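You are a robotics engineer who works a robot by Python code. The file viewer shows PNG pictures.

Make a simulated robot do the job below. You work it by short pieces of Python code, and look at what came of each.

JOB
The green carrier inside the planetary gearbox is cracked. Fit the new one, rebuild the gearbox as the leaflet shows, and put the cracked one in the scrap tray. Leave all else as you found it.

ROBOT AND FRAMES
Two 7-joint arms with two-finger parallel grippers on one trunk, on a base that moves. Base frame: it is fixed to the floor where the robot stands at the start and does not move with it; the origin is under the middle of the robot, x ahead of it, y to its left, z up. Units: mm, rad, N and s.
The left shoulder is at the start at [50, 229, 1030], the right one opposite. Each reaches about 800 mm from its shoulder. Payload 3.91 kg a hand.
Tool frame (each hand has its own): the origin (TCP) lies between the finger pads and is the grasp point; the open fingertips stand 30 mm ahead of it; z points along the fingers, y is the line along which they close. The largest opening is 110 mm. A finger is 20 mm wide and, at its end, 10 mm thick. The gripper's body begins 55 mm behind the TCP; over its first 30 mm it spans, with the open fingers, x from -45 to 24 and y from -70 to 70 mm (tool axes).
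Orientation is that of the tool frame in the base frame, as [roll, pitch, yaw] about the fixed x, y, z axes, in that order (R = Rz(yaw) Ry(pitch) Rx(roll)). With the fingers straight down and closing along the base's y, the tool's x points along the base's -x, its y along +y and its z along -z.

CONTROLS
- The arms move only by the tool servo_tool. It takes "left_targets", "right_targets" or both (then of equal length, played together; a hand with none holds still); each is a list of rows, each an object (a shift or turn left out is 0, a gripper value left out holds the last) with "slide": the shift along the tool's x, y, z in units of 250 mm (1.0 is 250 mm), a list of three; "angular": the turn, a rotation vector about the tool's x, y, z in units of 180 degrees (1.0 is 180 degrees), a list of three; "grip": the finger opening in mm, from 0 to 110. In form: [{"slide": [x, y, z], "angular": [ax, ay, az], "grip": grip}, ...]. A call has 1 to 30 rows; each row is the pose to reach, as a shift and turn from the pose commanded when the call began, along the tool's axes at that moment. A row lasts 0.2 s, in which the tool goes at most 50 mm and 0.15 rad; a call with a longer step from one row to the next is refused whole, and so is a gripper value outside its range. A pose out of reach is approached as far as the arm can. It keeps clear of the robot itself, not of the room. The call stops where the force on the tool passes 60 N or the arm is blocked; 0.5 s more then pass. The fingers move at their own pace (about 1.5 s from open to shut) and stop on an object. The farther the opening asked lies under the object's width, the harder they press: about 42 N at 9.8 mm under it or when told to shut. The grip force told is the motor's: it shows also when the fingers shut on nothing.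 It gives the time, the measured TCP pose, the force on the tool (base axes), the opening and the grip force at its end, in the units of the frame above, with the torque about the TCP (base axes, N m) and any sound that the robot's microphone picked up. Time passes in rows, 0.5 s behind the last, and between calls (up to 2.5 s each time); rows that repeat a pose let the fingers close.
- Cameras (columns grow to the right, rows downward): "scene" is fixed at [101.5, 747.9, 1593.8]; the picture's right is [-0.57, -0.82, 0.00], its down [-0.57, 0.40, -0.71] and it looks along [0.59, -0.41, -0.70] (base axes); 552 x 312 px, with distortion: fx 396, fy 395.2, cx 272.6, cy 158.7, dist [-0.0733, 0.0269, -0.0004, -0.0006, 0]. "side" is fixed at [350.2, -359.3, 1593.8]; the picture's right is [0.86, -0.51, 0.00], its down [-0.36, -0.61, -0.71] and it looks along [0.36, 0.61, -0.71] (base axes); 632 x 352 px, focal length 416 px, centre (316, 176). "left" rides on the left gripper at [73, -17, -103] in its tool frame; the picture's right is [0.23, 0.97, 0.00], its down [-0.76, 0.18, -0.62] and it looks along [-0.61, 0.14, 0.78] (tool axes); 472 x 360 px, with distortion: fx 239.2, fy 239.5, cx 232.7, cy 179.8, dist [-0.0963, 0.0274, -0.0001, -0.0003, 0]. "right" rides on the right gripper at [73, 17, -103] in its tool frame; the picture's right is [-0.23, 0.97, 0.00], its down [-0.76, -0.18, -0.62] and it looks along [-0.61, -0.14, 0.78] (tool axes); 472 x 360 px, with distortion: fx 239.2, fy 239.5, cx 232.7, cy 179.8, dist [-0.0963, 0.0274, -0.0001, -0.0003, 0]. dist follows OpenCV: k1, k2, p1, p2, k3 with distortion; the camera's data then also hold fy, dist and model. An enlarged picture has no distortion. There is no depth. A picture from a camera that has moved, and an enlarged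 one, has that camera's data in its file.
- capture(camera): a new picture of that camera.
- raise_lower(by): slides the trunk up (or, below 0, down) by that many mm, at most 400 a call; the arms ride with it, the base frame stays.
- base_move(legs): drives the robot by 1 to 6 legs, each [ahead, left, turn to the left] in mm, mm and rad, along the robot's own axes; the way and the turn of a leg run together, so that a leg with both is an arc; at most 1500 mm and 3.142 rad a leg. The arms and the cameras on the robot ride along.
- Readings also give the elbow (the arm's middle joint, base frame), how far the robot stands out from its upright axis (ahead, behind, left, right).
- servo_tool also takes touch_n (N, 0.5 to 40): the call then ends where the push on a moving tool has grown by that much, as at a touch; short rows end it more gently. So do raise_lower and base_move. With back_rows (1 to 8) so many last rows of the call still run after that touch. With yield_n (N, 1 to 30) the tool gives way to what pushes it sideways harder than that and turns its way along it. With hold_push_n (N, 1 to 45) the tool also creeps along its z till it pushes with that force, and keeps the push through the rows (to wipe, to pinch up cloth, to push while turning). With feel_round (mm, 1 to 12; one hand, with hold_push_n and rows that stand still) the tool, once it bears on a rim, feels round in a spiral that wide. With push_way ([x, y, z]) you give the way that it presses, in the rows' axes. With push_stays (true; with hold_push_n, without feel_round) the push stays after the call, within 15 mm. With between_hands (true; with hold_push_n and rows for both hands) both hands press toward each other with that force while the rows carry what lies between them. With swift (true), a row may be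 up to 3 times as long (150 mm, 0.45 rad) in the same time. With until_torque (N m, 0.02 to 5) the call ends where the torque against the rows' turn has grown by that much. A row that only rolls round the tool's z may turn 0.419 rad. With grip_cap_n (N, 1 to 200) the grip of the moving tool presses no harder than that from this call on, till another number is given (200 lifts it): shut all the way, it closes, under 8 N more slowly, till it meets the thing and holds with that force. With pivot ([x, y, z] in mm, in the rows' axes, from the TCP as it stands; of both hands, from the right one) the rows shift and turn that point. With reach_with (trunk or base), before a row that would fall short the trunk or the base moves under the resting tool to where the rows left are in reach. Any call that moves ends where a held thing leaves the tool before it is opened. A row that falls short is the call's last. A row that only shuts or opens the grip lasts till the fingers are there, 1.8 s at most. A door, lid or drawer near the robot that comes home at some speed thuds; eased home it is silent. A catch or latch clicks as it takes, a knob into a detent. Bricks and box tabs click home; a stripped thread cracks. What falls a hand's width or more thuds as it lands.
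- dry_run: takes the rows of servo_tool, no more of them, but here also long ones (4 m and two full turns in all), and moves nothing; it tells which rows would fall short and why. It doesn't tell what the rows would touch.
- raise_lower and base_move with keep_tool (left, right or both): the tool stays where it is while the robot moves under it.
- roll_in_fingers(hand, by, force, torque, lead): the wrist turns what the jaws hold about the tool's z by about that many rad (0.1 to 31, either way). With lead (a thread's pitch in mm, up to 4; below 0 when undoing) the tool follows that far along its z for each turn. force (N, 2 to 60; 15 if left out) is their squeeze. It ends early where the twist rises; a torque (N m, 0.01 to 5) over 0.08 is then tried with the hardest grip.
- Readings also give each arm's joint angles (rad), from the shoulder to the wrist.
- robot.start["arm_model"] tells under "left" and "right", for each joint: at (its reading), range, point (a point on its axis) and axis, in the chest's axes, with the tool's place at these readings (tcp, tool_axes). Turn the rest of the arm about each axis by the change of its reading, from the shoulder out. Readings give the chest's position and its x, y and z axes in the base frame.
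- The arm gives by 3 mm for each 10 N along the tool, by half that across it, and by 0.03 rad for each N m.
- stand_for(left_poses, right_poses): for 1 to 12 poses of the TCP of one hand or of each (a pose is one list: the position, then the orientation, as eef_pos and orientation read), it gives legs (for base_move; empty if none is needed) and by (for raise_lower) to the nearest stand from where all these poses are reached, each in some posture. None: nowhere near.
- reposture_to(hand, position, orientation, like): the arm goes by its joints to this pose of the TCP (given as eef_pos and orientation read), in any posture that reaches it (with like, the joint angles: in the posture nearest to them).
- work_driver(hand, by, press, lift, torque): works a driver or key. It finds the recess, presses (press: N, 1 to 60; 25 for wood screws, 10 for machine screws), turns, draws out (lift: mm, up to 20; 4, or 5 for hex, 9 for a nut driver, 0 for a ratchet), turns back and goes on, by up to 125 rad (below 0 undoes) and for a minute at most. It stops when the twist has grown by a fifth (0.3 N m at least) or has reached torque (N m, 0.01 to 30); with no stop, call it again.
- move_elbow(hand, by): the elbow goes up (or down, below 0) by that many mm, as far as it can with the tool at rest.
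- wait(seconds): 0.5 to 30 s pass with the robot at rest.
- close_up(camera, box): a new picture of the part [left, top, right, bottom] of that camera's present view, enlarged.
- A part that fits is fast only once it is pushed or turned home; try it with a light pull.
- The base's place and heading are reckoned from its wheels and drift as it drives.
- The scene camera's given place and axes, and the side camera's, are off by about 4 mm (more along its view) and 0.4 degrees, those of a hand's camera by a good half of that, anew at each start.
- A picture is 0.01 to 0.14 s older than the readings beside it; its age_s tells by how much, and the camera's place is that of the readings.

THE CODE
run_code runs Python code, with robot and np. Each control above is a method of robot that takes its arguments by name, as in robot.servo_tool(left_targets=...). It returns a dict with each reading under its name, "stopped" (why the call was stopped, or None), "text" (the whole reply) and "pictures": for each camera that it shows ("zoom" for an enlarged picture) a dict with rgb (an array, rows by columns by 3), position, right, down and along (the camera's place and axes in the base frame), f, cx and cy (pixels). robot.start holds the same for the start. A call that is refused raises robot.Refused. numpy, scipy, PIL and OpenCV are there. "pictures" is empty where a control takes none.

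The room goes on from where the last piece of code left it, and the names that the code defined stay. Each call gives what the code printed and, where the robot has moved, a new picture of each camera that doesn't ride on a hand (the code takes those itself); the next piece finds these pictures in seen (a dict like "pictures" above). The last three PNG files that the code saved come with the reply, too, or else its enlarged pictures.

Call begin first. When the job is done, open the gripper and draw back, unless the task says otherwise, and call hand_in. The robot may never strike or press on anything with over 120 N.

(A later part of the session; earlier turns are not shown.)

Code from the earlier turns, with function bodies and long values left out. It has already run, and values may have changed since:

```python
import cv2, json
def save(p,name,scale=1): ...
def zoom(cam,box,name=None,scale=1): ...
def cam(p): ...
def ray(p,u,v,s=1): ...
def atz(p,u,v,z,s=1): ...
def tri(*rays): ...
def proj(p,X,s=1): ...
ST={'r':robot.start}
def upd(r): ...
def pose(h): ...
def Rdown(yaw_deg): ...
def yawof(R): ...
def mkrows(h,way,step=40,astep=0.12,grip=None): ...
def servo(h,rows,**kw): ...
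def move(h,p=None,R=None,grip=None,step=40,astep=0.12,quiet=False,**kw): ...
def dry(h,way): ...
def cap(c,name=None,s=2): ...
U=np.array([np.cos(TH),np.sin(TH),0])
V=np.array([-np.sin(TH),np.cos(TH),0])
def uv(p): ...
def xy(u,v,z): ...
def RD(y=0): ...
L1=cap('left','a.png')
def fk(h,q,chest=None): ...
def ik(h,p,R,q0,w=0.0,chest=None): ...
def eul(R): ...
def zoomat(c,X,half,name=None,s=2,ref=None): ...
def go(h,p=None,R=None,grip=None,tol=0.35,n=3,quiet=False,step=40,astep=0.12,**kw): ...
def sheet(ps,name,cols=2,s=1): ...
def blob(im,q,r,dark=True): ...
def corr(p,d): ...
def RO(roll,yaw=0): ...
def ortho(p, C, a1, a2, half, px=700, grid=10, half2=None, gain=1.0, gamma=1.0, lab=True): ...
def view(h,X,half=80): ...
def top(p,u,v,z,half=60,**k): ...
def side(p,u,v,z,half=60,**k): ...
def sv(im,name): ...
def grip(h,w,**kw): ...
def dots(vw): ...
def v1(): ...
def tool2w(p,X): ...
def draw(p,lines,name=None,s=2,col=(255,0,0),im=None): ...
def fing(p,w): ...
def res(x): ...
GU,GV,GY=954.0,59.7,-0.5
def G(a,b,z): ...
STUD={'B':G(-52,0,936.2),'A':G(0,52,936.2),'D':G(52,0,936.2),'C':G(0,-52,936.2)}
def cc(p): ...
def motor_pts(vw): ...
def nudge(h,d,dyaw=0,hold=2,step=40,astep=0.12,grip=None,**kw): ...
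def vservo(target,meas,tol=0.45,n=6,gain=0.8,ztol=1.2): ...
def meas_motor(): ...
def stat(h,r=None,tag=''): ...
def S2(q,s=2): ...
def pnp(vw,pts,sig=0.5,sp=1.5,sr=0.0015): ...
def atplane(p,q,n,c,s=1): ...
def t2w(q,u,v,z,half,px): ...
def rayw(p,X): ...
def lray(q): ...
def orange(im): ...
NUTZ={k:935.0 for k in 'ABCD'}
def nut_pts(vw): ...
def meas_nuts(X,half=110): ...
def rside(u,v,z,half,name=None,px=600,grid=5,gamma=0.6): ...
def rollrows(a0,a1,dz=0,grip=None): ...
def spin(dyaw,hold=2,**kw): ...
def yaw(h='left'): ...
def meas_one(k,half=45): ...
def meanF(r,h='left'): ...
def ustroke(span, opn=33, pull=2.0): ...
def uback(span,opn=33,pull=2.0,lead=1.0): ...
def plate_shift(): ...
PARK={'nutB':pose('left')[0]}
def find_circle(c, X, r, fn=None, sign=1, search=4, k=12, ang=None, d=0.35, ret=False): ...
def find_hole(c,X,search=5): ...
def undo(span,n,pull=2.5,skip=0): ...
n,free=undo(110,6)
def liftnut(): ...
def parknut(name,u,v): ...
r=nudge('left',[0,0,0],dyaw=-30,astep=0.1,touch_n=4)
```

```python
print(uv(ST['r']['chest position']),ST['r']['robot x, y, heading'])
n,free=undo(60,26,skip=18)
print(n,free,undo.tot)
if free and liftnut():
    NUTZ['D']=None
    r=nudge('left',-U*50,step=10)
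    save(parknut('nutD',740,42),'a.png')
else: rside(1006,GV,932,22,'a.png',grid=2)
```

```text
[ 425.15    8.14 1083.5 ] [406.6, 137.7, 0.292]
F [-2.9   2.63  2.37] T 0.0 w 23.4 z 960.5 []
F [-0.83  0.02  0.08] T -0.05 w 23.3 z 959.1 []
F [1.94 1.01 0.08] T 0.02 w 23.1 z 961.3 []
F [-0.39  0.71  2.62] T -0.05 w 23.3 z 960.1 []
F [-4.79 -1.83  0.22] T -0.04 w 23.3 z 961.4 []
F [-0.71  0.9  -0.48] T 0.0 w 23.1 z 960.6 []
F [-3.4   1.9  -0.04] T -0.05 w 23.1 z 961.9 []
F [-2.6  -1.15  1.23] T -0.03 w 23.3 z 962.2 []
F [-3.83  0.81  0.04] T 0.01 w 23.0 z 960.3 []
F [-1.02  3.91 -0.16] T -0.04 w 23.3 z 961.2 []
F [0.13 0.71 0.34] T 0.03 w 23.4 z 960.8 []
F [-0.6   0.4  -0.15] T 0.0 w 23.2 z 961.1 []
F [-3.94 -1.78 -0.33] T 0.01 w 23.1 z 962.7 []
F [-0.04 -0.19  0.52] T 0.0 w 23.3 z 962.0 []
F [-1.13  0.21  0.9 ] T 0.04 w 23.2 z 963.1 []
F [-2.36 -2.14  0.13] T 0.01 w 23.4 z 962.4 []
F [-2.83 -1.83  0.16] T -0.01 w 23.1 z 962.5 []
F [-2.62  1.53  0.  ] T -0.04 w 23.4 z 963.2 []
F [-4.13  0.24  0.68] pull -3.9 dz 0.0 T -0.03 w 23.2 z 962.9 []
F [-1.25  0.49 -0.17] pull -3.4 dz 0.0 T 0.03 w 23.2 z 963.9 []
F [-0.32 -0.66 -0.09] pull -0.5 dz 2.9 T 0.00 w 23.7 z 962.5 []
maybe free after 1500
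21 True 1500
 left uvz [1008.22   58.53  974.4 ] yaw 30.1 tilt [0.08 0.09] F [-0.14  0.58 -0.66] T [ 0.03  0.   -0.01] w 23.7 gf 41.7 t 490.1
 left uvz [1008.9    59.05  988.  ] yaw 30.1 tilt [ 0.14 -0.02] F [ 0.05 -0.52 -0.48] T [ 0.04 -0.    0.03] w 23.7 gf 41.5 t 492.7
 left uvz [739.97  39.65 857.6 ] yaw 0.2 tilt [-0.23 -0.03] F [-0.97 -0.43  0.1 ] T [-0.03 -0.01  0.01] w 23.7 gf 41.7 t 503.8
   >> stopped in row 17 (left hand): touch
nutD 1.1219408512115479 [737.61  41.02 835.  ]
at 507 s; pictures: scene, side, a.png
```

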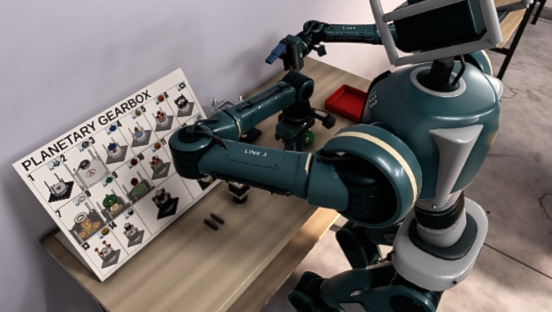

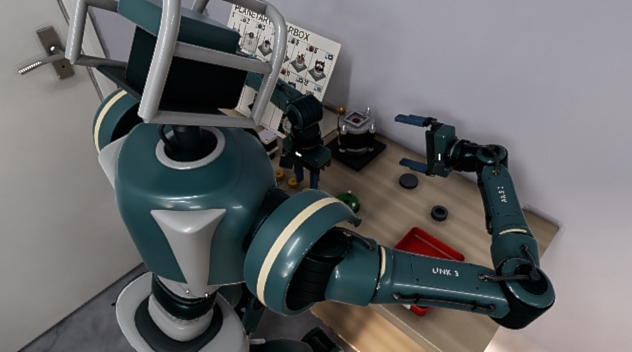

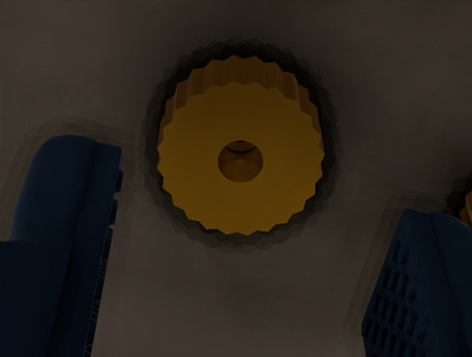

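```python
go('left',xy(780,60,1000),RD(0),n=0,quiet=True)
go('left',G(0,0,985),RD(0),n=0,quiet=True)
spin(50)
r=move('left',G(0,49,982),RD(50),step=3,touch_n=3); assert not r['stopped']
r=move('left',G(0,49.5,968),RD(50),step=2,touch_n=3); assert not r['stopped']
vservo(G(0,51.3,961),lambda:meas_one('A'),n=5,tol=0.7,ztol=1.5,gain=0.65)
print(ST['r']['left_joint angles'])
LEAF0=zoom('scene',[10,140,130,290])
zoom('side',[310,25,390,135],'a.png',2)
rside(965,150,1030,60,'b.png',grid=10,px=700);
```

```text
left uvz [954.2  107.72 978.6 ] yaw 49.7 tilt [ 0.08 -0.22] F [ 0.07 -0.44 -0.3 ] T [-0.03 -0.01 -0.02] w 36.2 gf 0.1 t 514.7
 left uvz [955.71 111.23 969.5 ] yaw 50.2 tilt [ 0.03 -0.1 ] F [ 0.72  0.3  -0.3 ] T [-0.    0.03  0.02] w 36.2 gf 0.1 t 516.4
  vs [956.33 111.09 969.5 ] err [-1.88 -0.09 -8.5 ]
  vs [953.98 109.07 963.  ] err [ 0.47  1.93 -2.  ]
  vs [954.98 109.7  962.  ] err [-0.53  1.29 -1.  ]
  vs [954.94 109.74 962.1 ] err [-0.49  1.25 -1.1 ]
  vs [954.84 112.69 961.5 ] err [-0.39 -1.69 -0.5 ]
[1.649, 0.428, -1.482, 1.375, 1.618, -1.702, 1.838]
at 519 s; pictures: scene, side, a.png, b.png
```

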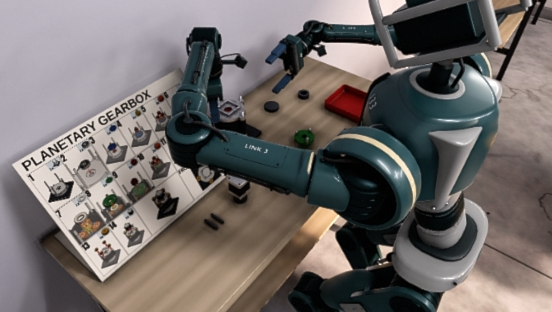

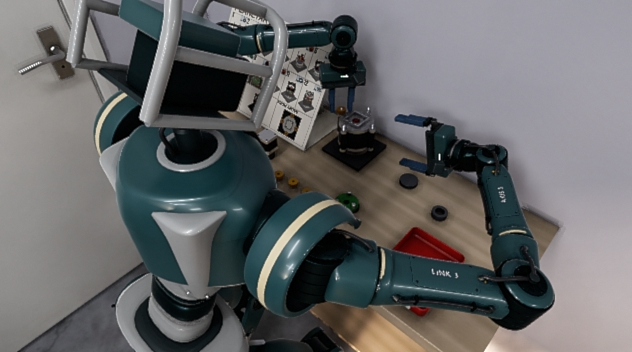

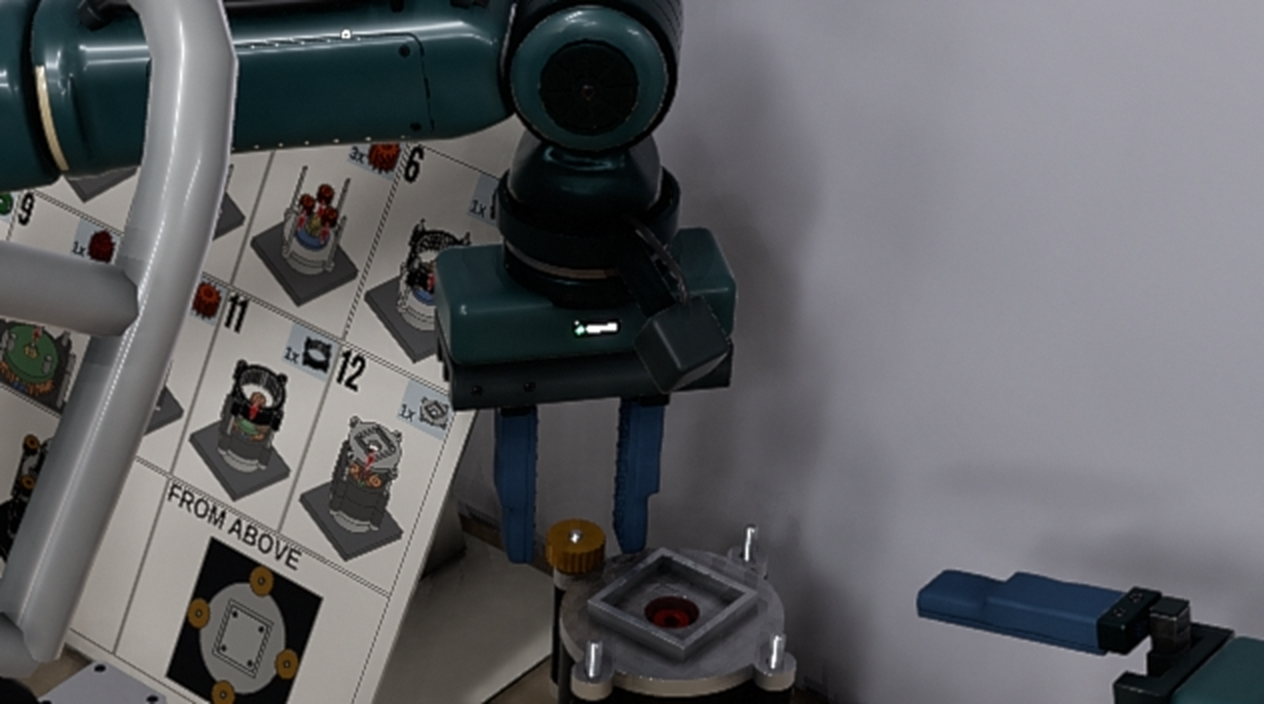

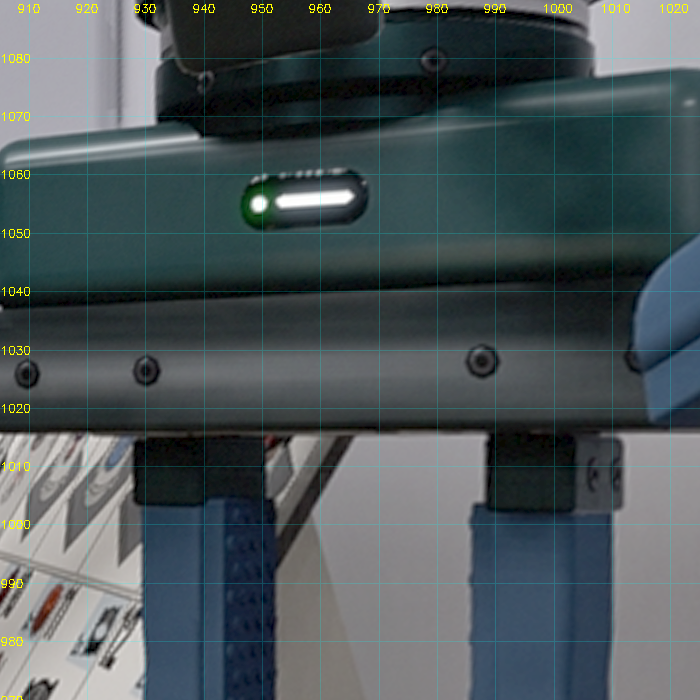

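```python
r=nudge('left',-V*1.2); stat('left',r)
r=nudge('left',[0,0,0],dyaw=58,astep=0.1,touch_n=2.5); stat('left',r); assert not r['stopped']
print(ST['r']['left_joint angles'])
r=nudge('left',[0,0,0],dyaw=-60,astep=0.1,touch_n=2.5); stat('left',r); assert not r['stopped']
print(uv(meas_one('A')[0]))
undo.tot=0
n,free=undo(60,12,skip=12)
def shift(z0,z1):
    a=z0['rgb'].astype(np.float32).mean(2); b=z1['rgb'].astype(np.float32).mean(2)
    H,W=a.shape; y0,y1,x0,x1=int(H*.45),int(H*.9),int(W*.3),int(W*.55)
    m=cv2.matchTemplate(b[y0-15:y1+15,x0-15:x1+15],a[y0:y1,x0:x1],cv2.TM_CCOEFF_NORMED); _,mx,_,l=cv2.minMaxLoc(m); return (l[0]-15,l[1]-15,round(mx,2))
print('leaflet',shift(LEAF0,zoom('scene',[10,140,130,290])))
rside(954.5,111.7,932,22,'a.png',grid=2);
```

```text
left uvz [954.21 110.44 961.5 ] yaw 50.2 tilt [ 0.03 -0.1 ] F [-0.06  0.15  0.  ] T [-0.03 -0.01 -0.02] w 36.2 gf 0.0 t 519.9
 left uvz [954.45 110.89 961.7 ] yaw 108.2 tilt [-0.09  0.39] F [ 0.19 -0.16  0.06] T [ 0.01  0.02 -0.05] w 36.2 gf 0.1 t 522.7
[1.67, 0.422, -1.517, 1.37, 1.639, -1.688, 2.85]
 left uvz [954.63 110.1  961.6 ] yaw 48.4 tilt [0.43 0.  ] F [-0.71  0.36  0.09] T [-0.    0.03  0.01] w 36.2 gf 0.1 t 525.5
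[954.45 108.84 961.6 ]
F [ 2.41 -1.77  0.02] T -0.04 w 23.6 z 960.6 []
F [ 2.8  -1.72  0.48] T -0.02 w 23.4 z 962.2 []
F [0.28 0.2  0.61] T 0.04 w 23.6 z 962.7 []
F [ 1.58 -2.12 -0.08] T -0.02 w 23.7 z 962.6 []
F [ 2.73 -2.04  1.7 ] T 0.0 w 23.6 z 962.7 []
F [1.1  0.18 0.39] T 0.0 w 23.5 z 962.2 []
F [ 6.44 -2.62  0.32] T -0.04 w 23.6 z 962.1 []
F [ 3.24 -3.42  0.46] T -0.02 w 23.6 z 962.7 []
F [ 3.42 -1.01  0.26] T -0.04 w 23.6 z 963.2 []
F [ 0.49 -1.47 -0.22] T -0.03 w 23.8 z 962.9 []
F [0.51 0.67 0.37] T -0.03 w 23.8 z 962.3 []
F [ 1.06 -0.96 -0.32] T -0.04 w 23.8 z 963.8 []
leaflet (0, 0, 1.0)
at 578 s; pictures: scene, side, a.png
```

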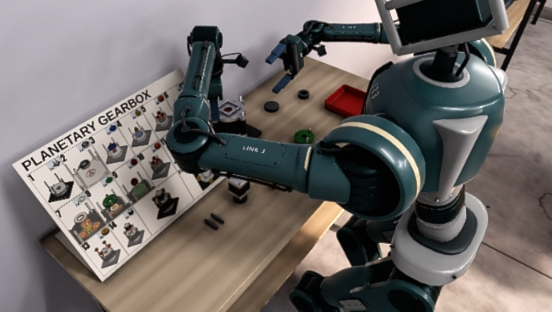

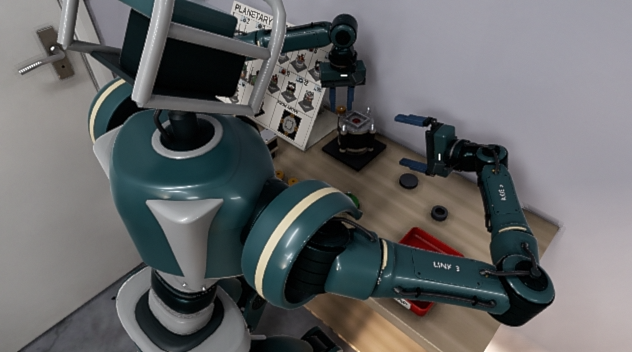

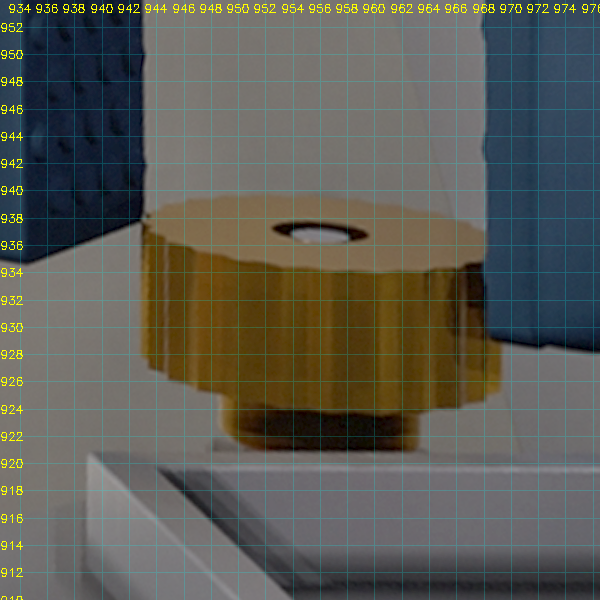

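```python
def body():
    s=ST['r']; print('chest',uv(s['chest position']),'axes z',np.array(s['chest axes'][2]),'elbows',uv(s['left_elbow']),uv(s['right_elbow']),s['left_joint angles'],s['trunk travel left (down, up)'])
body()
n,free=undo(60,16,skip=10)
print(n,free,undo.tot); body()
if free:
    r=nudge('left',[0,0,7],step=1,touch_n=5); stat('left',r); assert not r['stopped']
    r=nudge('left',[0,0,14],step=1.5,touch_n=5); stat('left',r); assert not r['stopped']
    r=nudge('left',-V*50+[0,0,10],step=8); stat('left',r)
    NUTZ['A']=None
    save(parknut('nutA',690,115),'a.png')
body()
```

```text
chest [ 426.41    8.8  1111.5 ] axes z [-0.  0.  1.] elbows [ 769.95  344.73 1094.2 ] [ 662.03 -455.06 1029.6 ] [1.489, 0.415, -1.304, 1.4, 1.447, -1.78, 1.805] [-331.0, 172.0]
F [ 2.71 -1.87 -0.03] T 0.0 w 24.1 z 964.5 []
F [ 2.54 -2.32  0.29] T -0.04 w 23.8 z 963.8 []
F [2.17 1.74 1.62] T -0.03 w 23.8 z 963.8 []
F [ 2.87 -2.07  2.23] T 0.01 w 23.6 z 964.6 []
F [ 3.37 -2.27 -0.01] T -0.03 w 23.5 z 965.6 []
F [ 2.69 -2.09 -0.25] T -0.02 w 23.8 z 964.9 []
F [ 2.51 -1.72  0.08] T 0.03 w 23.3 z 965.3 []
F [ 2.6  -1.11  0.24] T -0.03 w 23.6 z 965.9 []
F [ 3.87 -0.57  0.04] T -0.02 w 23.5 z 965.6 []
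F [ 3.18 -1.85 -0.02] T 0.0 w 23.8 z 966.4 []
F [ 4.98 -3.75 -0.07] pull -3.4 dz 0.0 T -0.02 w 23.9 z 967.2 []
F [ 5.06 -0.96  2.43] pull -5.6 dz 0.0 T -0.01 w 23.7 z 966.4 []
F [ 4.25 -1.11  1.11] pull -2.3 dz 0.1 T -0.02 w 23.6 z 967.8 []
maybe free after 1500
13 True 1500
chest [ 426.2     8.13 1111.2 ] axes z [0. 0. 1.] elbows [ 771.94  340.03 1084.3 ] [ 663.95 -456.28 1031.9 ] [1.457, 0.405, -1.244, 1.403, 1.403, -1.82, 2.859] [-327.0, 176.0]
 left uvz [954.32 111.45 976.1 ] yaw 108.2 tilt [0.68 0.04] F [ 0.17 -0.16 -0.37] T [ 0.   -0.03 -0.01] w 23.6 gf 41.7 t 635.1
 left uvz [954.82 111.72 989.2 ] yaw 108.2 tilt [0.68 0.04] F [ 0.12 -0.33 -0.3 ] T [-0.02 -0.   -0.01] w 23.6 gf 41.7 t 637.7
 left uvz [ 955.41   62.83 1001.2 ] yaw 108.3 tilt [0.68 0.04] F [-0.06  0.32 -0.13] T [ 0.01 -0.   -0.02] w 23.6 gf 41.9 t 639.6
 left uvz [690.49 116.85 860.8 ] yaw -0.2 tilt [ 0.23 -0.21] F [-0.73  0.33  0.5 ] T [-0.   -0.01  0.04] w 23.6 gf 42.2 t 648.5
   >> stopped in row 14 (left hand): touch
nutA 1.1499922275543213 [692.41 117.58 835.  ]
chest [ 426.17    8.03 1110.1 ] axes z [0. 0. 1.] elbows [ 730.96  414.27 1074.8 ] [ 662.47 -456.66 1032.7 ] [1.435, 0.689, -1.574, 2.449, 1.431, -1.593, 1.761] [-330.0, 173.0]
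at 651 s; pictures: scene, side, a.png
```

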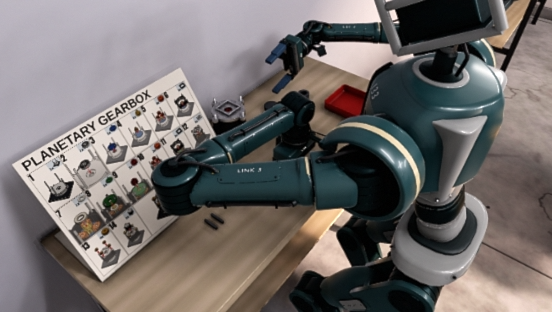

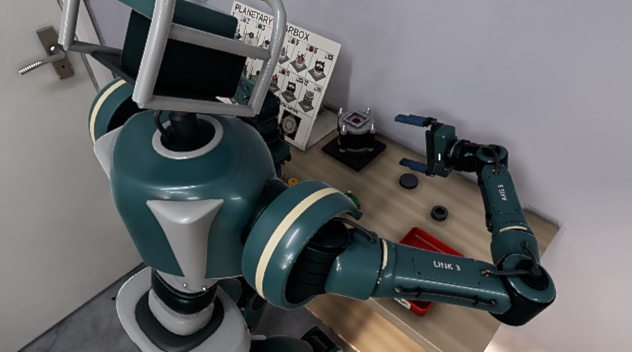

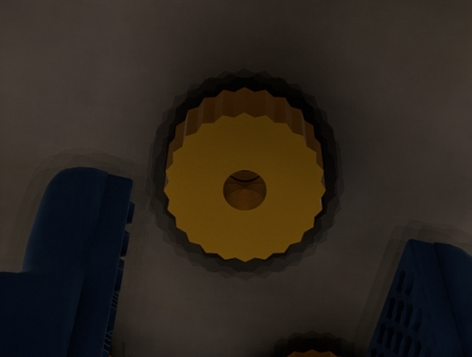

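```python
go('left',xy(760,80,1000),RD(0),n=0,quiet=True,grip=62)
go('left',G(0,0,990),RD(GY),n=0)
r=upd(robot.move_elbow(hand='left',by=60)); body()
vw=view('left',G(0,0,930),105)
for k in STUD: STUD[k][2]=937.0
ims=[]
for k in 'BADC':
    q=uv(STUD[k]); ims.append(top(cc(vw),q[0],q[1],937,8,px=300,grid=2))
sheet(ims,'a.png',4); save(vw,'b.png',1.5)
for k in 'BADC':
    Y=find_circle(cc(vw),STUD[k],1.8,fn=lambda im: im.mean(2),sign=0,search=3,d=0.25); print(k,uv(Y)-uv(STUD[k]),find_circle.s)
```

```text
left uvz [954.1   59.99 990.  ] yaw -0.2 tilt [-0.4  -0.03] F [ 0.99  0.16 -0.32] T [-0.02  0.03  0.  ] w 62.4 gf 0.0 t 654.2
chest [ 426.16    8.66 1109.4 ] axes z [-0.  0.  1.] elbows [ 770.21  299.51 1191.6 ] [ 661.3  -458.08 1035.3 ] [1.859, 0.269, -1.796, 1.279, 1.883, -1.518, 0.974] [-330.0, 173.0]
B [-2.54 -1.66  0.  ] 1.1096845865249634
A [-3.3  -2.02  0.  ] 1.1225870847702026
D [-3.3 -0.5  0. ] 0.8608495593070984
C [-3.06  2.1   0.  ] 0.8480019569396973
at 655 s; pictures: scene, side, a.png, b.png
```

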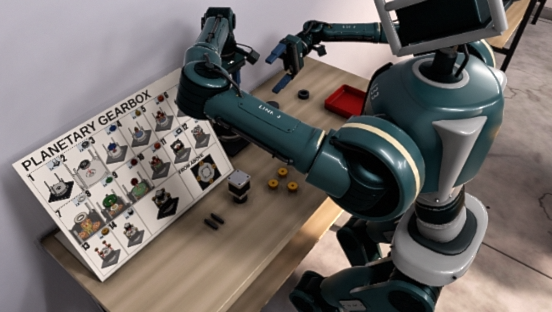

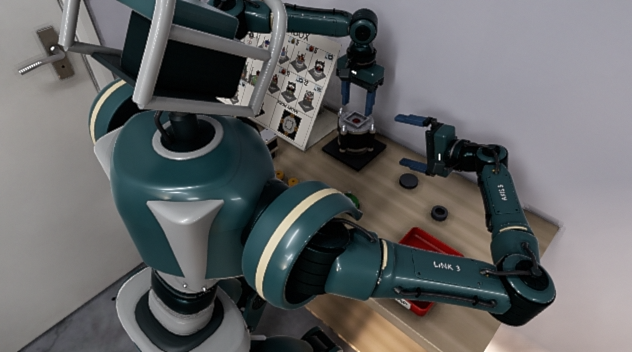

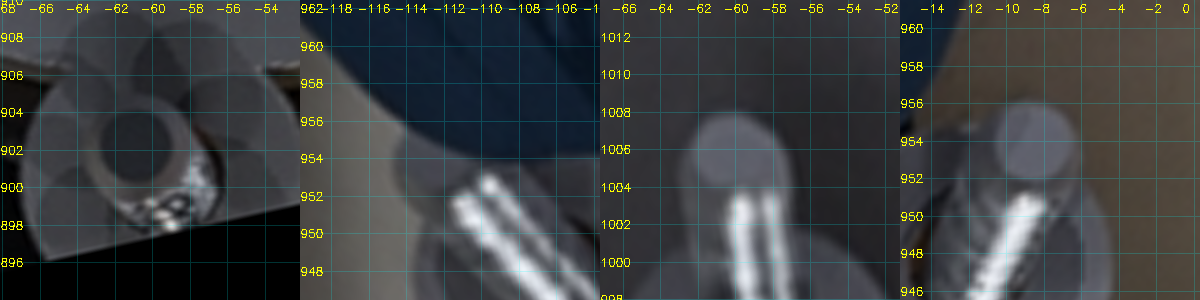

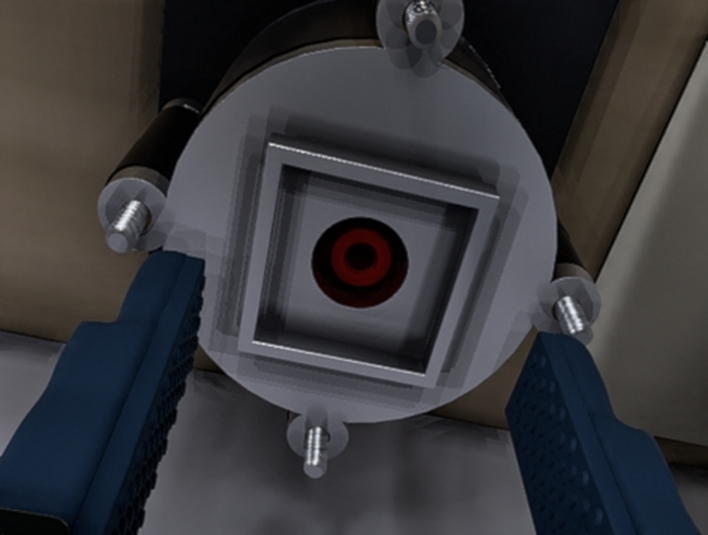

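```python
for rr in (10.5,11,11.25,11.5,11.75,12):
    Y=find_circle(cc(vw),G(0,0,920),rr,fn=lambda im: im[...,1],search=3); print(rr,uv(Y),find_circle.s)
def meas_c(X,r,half=60,**k):
    vw=view('left',X,half); Y=find_circle(cc(vw),X,r,**k); meas_c.vw=vw
    P,R=vw['pose']; return P+(X-Y),R
mc=lambda: meas_c(G(0,0,920),11.5,fn=lambda im: im[...,1],search=4)
tp,_=mc()
r=nudge('left',G(0,0,965)-tp,step=4,touch_n=4); stat('left',r)
tp,_=mc()
r=nudge('left',G(0,0,952.5)-tp,step=2,touch_n=3); stat('left',r)
vservo(G(0,0,952.5),mc,n=4,tol=0.7,gain=0.65)
i1=rside(GU,GV,925,45)
r=grip('left',0); stat('left',r)
COV_in=view('left',G(0,0,920),110)
r=nudge('left',[0,0,5],step=1,touch_n=12); stat('left',r)
sheet([i1,rside(GU,GV,925,65,grid=10)],'a.png')
```

```text
10.5 [953.66  60.44 920.  ] 0.6753138303756714
11 [954.86  60.76 920.  ] 1.2994680404663086
11.25 [954.86  60.76 920.  ] 1.2999906539916992
11.5 [954.86  60.72 920.  ] 1.2999553680419922
11.75 [954.86  60.72 920.  ] 1.2628467082977295
12 [955.98  60.88 920.  ] 0.6035447716712952
 left uvz [955.09  59.79 963.8 ] yaw -0.1 tilt [-0.23 -0.03] F [ 0.14  0.38 -0.08] T [0.01 0.02 0.02] w 62.4 gf 0.1 t 657.4
 left uvz [953.85  60.17 952.4 ] yaw -0.1 tilt [-0.23 -0.03] F [-0.09  0.3   0.21] T [ 0.02 -0.02  0.  ] w 62.4 gf 0.1 t 659.1
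  vs [951.71  60.19 952.4 ] err [ 2.29 -0.49  0.1 ]
  vs [953.66  59.57 951.3 ] err [0.34 0.13 1.2 ]
  vs [952.21  60.71 952.8 ] err [ 1.79 -1.01 -0.3 ]
  vs [954.94  60.14 953.4 ] err [-0.94 -0.44 -0.9 ]
 left uvz [956.31  60.03 953.3 ] yaw -0.2 tilt [-0.4   0.04] F [-0.39 -0.41  0.05] T [ 0.01 -0.03  0.  ] w 49.3 gf 41.9 t 662.4
 left uvz [956.18  58.61 958.1 ] yaw -0.2 tilt [-0.52  0.04] F [-1.59  0.56 -1.6 ] T [-0.02  0.12 -0.03] w 49.3 gf 41.7 t 664.0
at 664 s; pictures: scene, side, a.png
```

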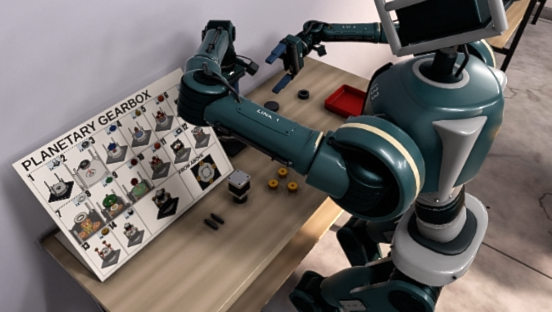

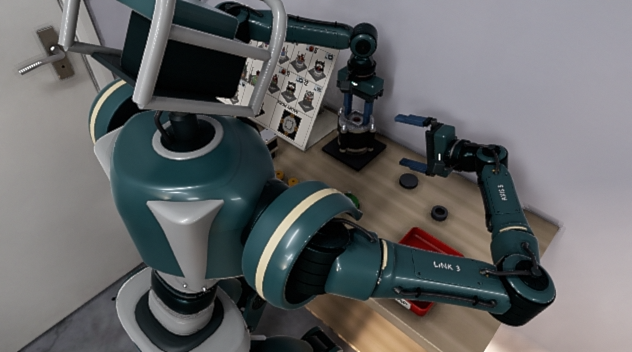

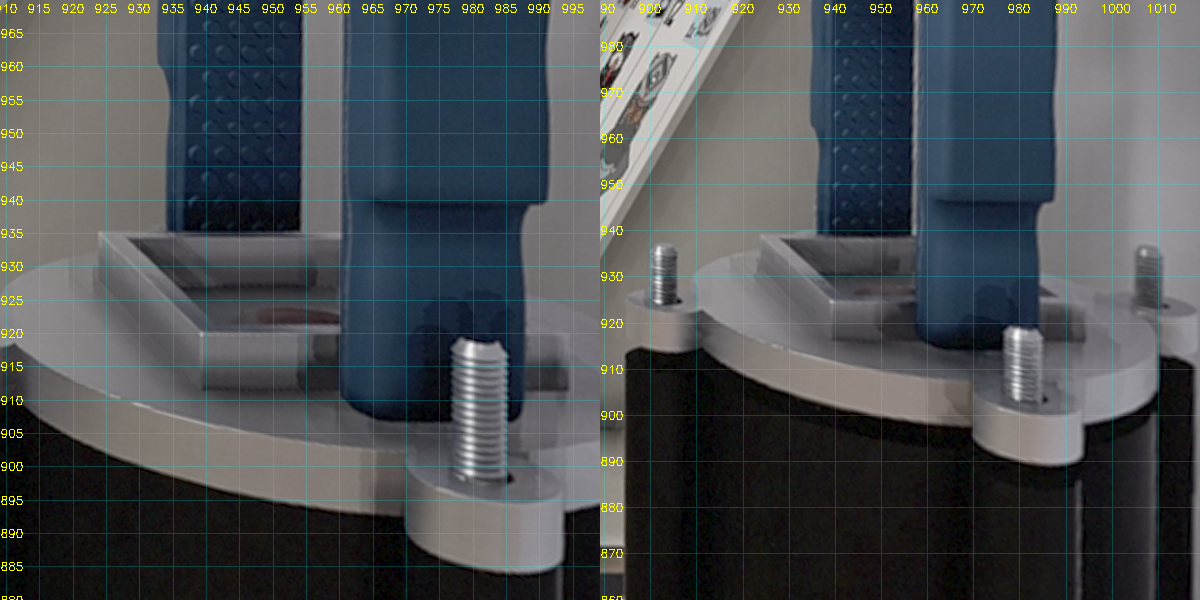

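```python
r=nudge('left',[0,0,7],step=1,touch_n=8); stat('left',r)
rside(GU,GV,900,70,'a.png',grid=10,px=800,gamma=0.45);
```

```text
left uvz [956.55  59.12 966.  ] yaw -0.2 tilt [-0.69 -0.09] F [-4.86  0.1  -2.72] T [0.01 0.11 0.06] w 49.3 gf 42.0 t 666.0
at 666 s; pictures: scene, side, a.png
```

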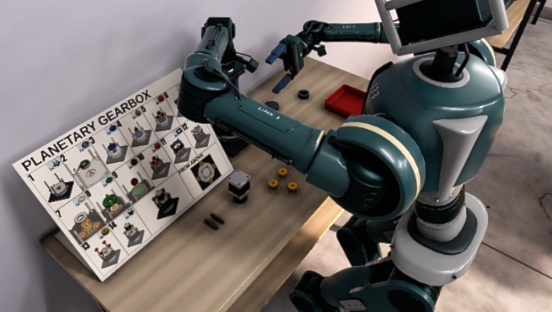

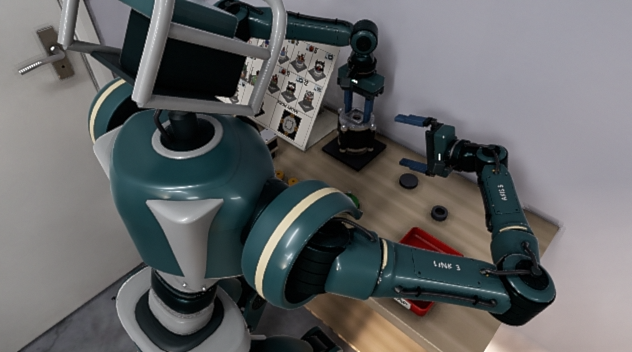

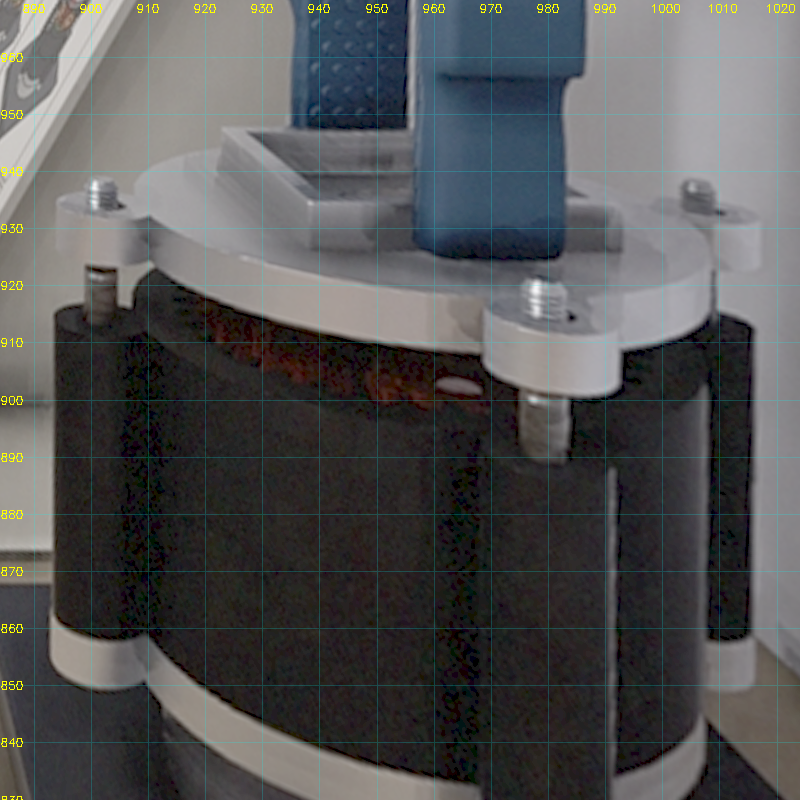

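```python
r=nudge('left',-U*1.3+[0,0,1]); stat('left',r)
r=nudge('left',[0,0,20],step=1.5,touch_n=8); stat('left',r); assert not r['stopped']
COV_up=view('left',G(0,0,940),130)
r=nudge('left',[0,0,45],step=8); stat('left',r)
rside(GU,GV,975,70,'a.png',grid=10,px=700,gamma=0.5)
go('left',xy(780,70,1030),RD(0),n=0,quiet=True)
go('left',xy(775,320,1010),RD(0),n=0)
vw=view('left',xy(777,318,828),110); save(vw,'b.png',1.5)
```

```text
left uvz [957.56  59.33 964.9 ] yaw -0.1 tilt [-0.46  0.04] F [-0.93  0.04 -1.87] T [0.04 0.01 0.01] w 49.3 gf 41.5 t 666.7
 left uvz [956.03  59.8  985.4 ] yaw -0.1 tilt [-0.46  0.04] F [ 0.15  0.17 -1.63] T [-0.02  0.01  0.03] w 49.3 gf 41.8 t 670.1
 left uvz [ 956.3   59.3 1030.3] yaw -0.3 tilt [-0.46 -0.02] F [ 0.28  0.07 -1.56] T [ 0.    0.01 -0.03] w 49.3 gf 41.6 t 671.8
 left uvz [ 774.32  323.47 1008.9 ] yaw 0.1 tilt [-0.    0.15] F [-0.16  0.98 -1.54] T [-0.01  0.    0.  ] w 49.3 gf 41.2 t 675.6
at 676 s; pictures: scene, side, a.png, b.png
```

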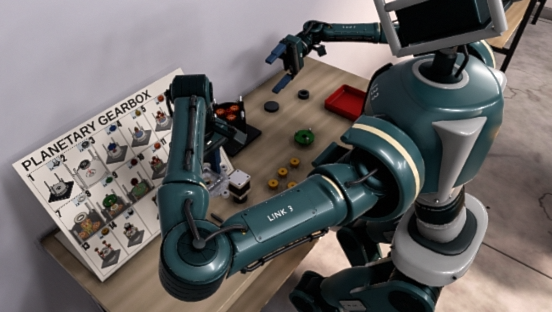

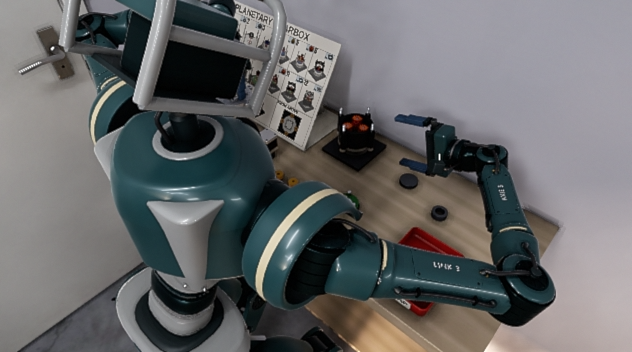

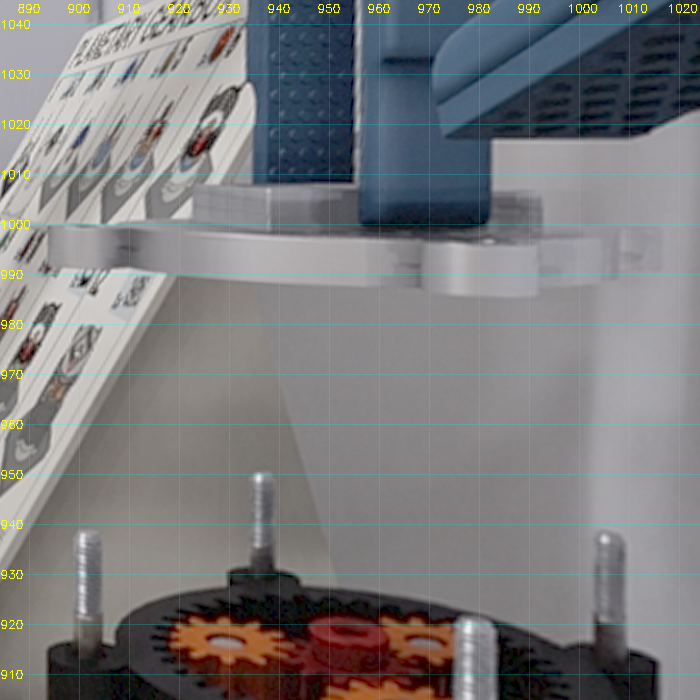

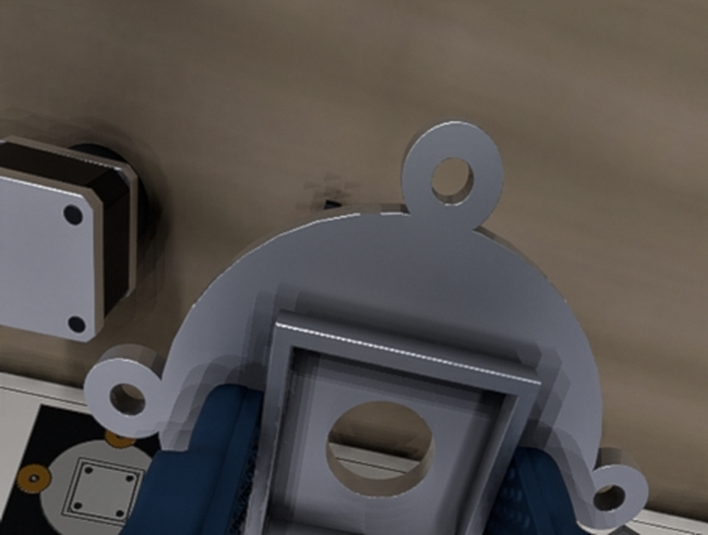

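```python
b=[uv(atz(L1,*q,828,2)) for q in [(760,80),(731,137),(786,89),(757,145)]]; print(np.array(b)); bc=np.mean(b,0)
print('tube check',uv(atz(L1,647,77,846,2)))
off=np.array([779.2,220.6,0])-uv(atz(L1,647,77,846,2)); off[2]=0; bc=bc+off; print(bc)
go('left',xy(bc[0],bc[1],890),RD(0),n=1,step=20,tol=1)
r=move('left',xy(bc[0],bc[1],855),RD(0),step=1.5,touch_n=3); assert r['stopped']
nudge('left',[0,0,-1]); COV_REST=pose('left'); r=grip('left',62); stat('left',r)
nudge('left',[0,0,60],step=12)
save(view('left',xy(bc[0],bc[1],836),120),'a.png')
go('left',xy(780,300,1010),RD(0),n=0,quiet=True)
go('left',xy(800,60,1010),RD(0),n=0,quiet=True,grip=110)
go('left',G(20,0,1000),RD(0),n=0)
GV1=view('left',G(0,0,912),105)
sv(top(cc(GV1),GU,GV,912,65,px=1000,gamma=0.55),'b.png')
```

```text
[[757.03 304.78 828.  ]
 [795.69 304.93 828.  ]
 [756.96 325.83 828.  ]
 [795.43 326.95 828.  ]]
tube check [775.44 222.01 846.  ]
[780.03 314.21 828.  ]
 left uvz [779.31 314.59 890.  ] yaw 0.2 tilt [0.06 0.09] F [ 0.1  -0.35 -0.1 ] T [ 0.03 -0.02  0.04] w 49.3 gf 41.4 t 677.9
 left uvz [780.38 312.99 866.9 ] yaw 0.2 tilt [-0.    0.15] F [0.06 0.19 1.4 ] T [-0.    0.02  0.01] w 49.3 gf 41.5 t 682.2
   >> stopped in row 19 (left hand): touch
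 left uvz [779.89 313.78 866.3 ] yaw 0.0 tilt [ 0.34 -0.21] F [-0.02  0.01 -0.02] T [-0.   -0.01 -0.01] w 62.1 gf 0.2 t 683.9
 left uvz [971.73  61.1  997.3 ] yaw 0.2 tilt [-0.11  0.09] F [1.07 0.33 0.29] T [-0.03  0.01  0.01] w 109.8 gf 0.0 t 690.0
at 690 s; pictures: scene, side, a.png, b.png
```

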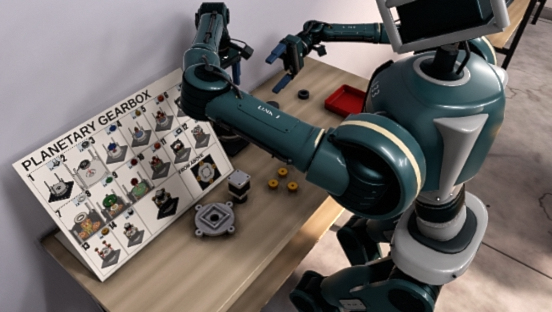

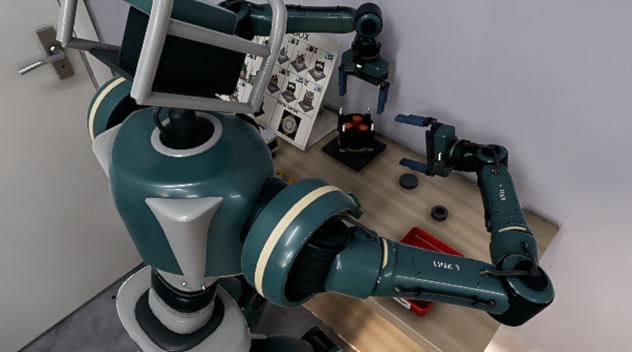

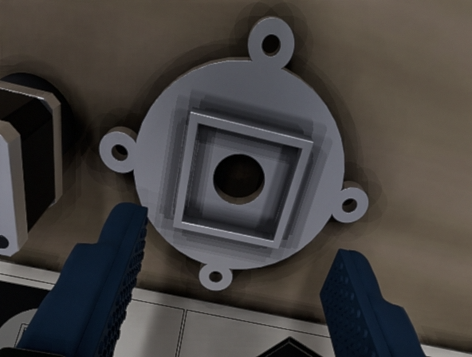

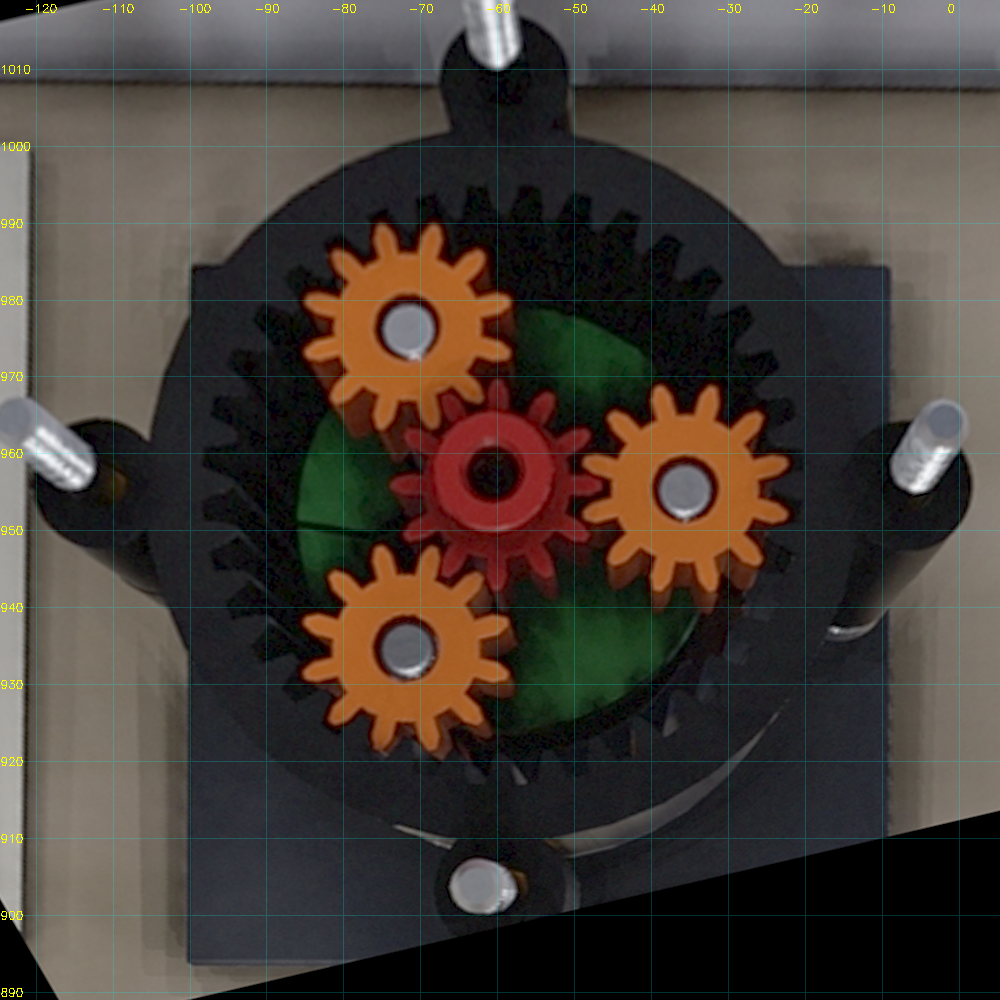

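```python
GV1R=view('right',G(0,0,915),70)
spin(45); go('left',G(0,0,985),RD(45),n=0)
GV2=view('left',G(0,0,912),110)
sv(top(cc(GV2),GU,GV,912,65,px=900,gamma=0.55),'a.png')
sv(side(cc(GV1R),GU,GV,912,60,px=900,gamma=0.5,grid=5),'b.png')
```

```text
left uvz [952.08  61.56 986.1 ] yaw 44.6 tilt [ 0.02 -0.11] F [-0.53 -0.21 -0.07] T [-0.03  0.01 -0.02] w 109.8 gf 0.0 t 691.9
at 692 s; pictures: scene, side, a.png, b.png
```

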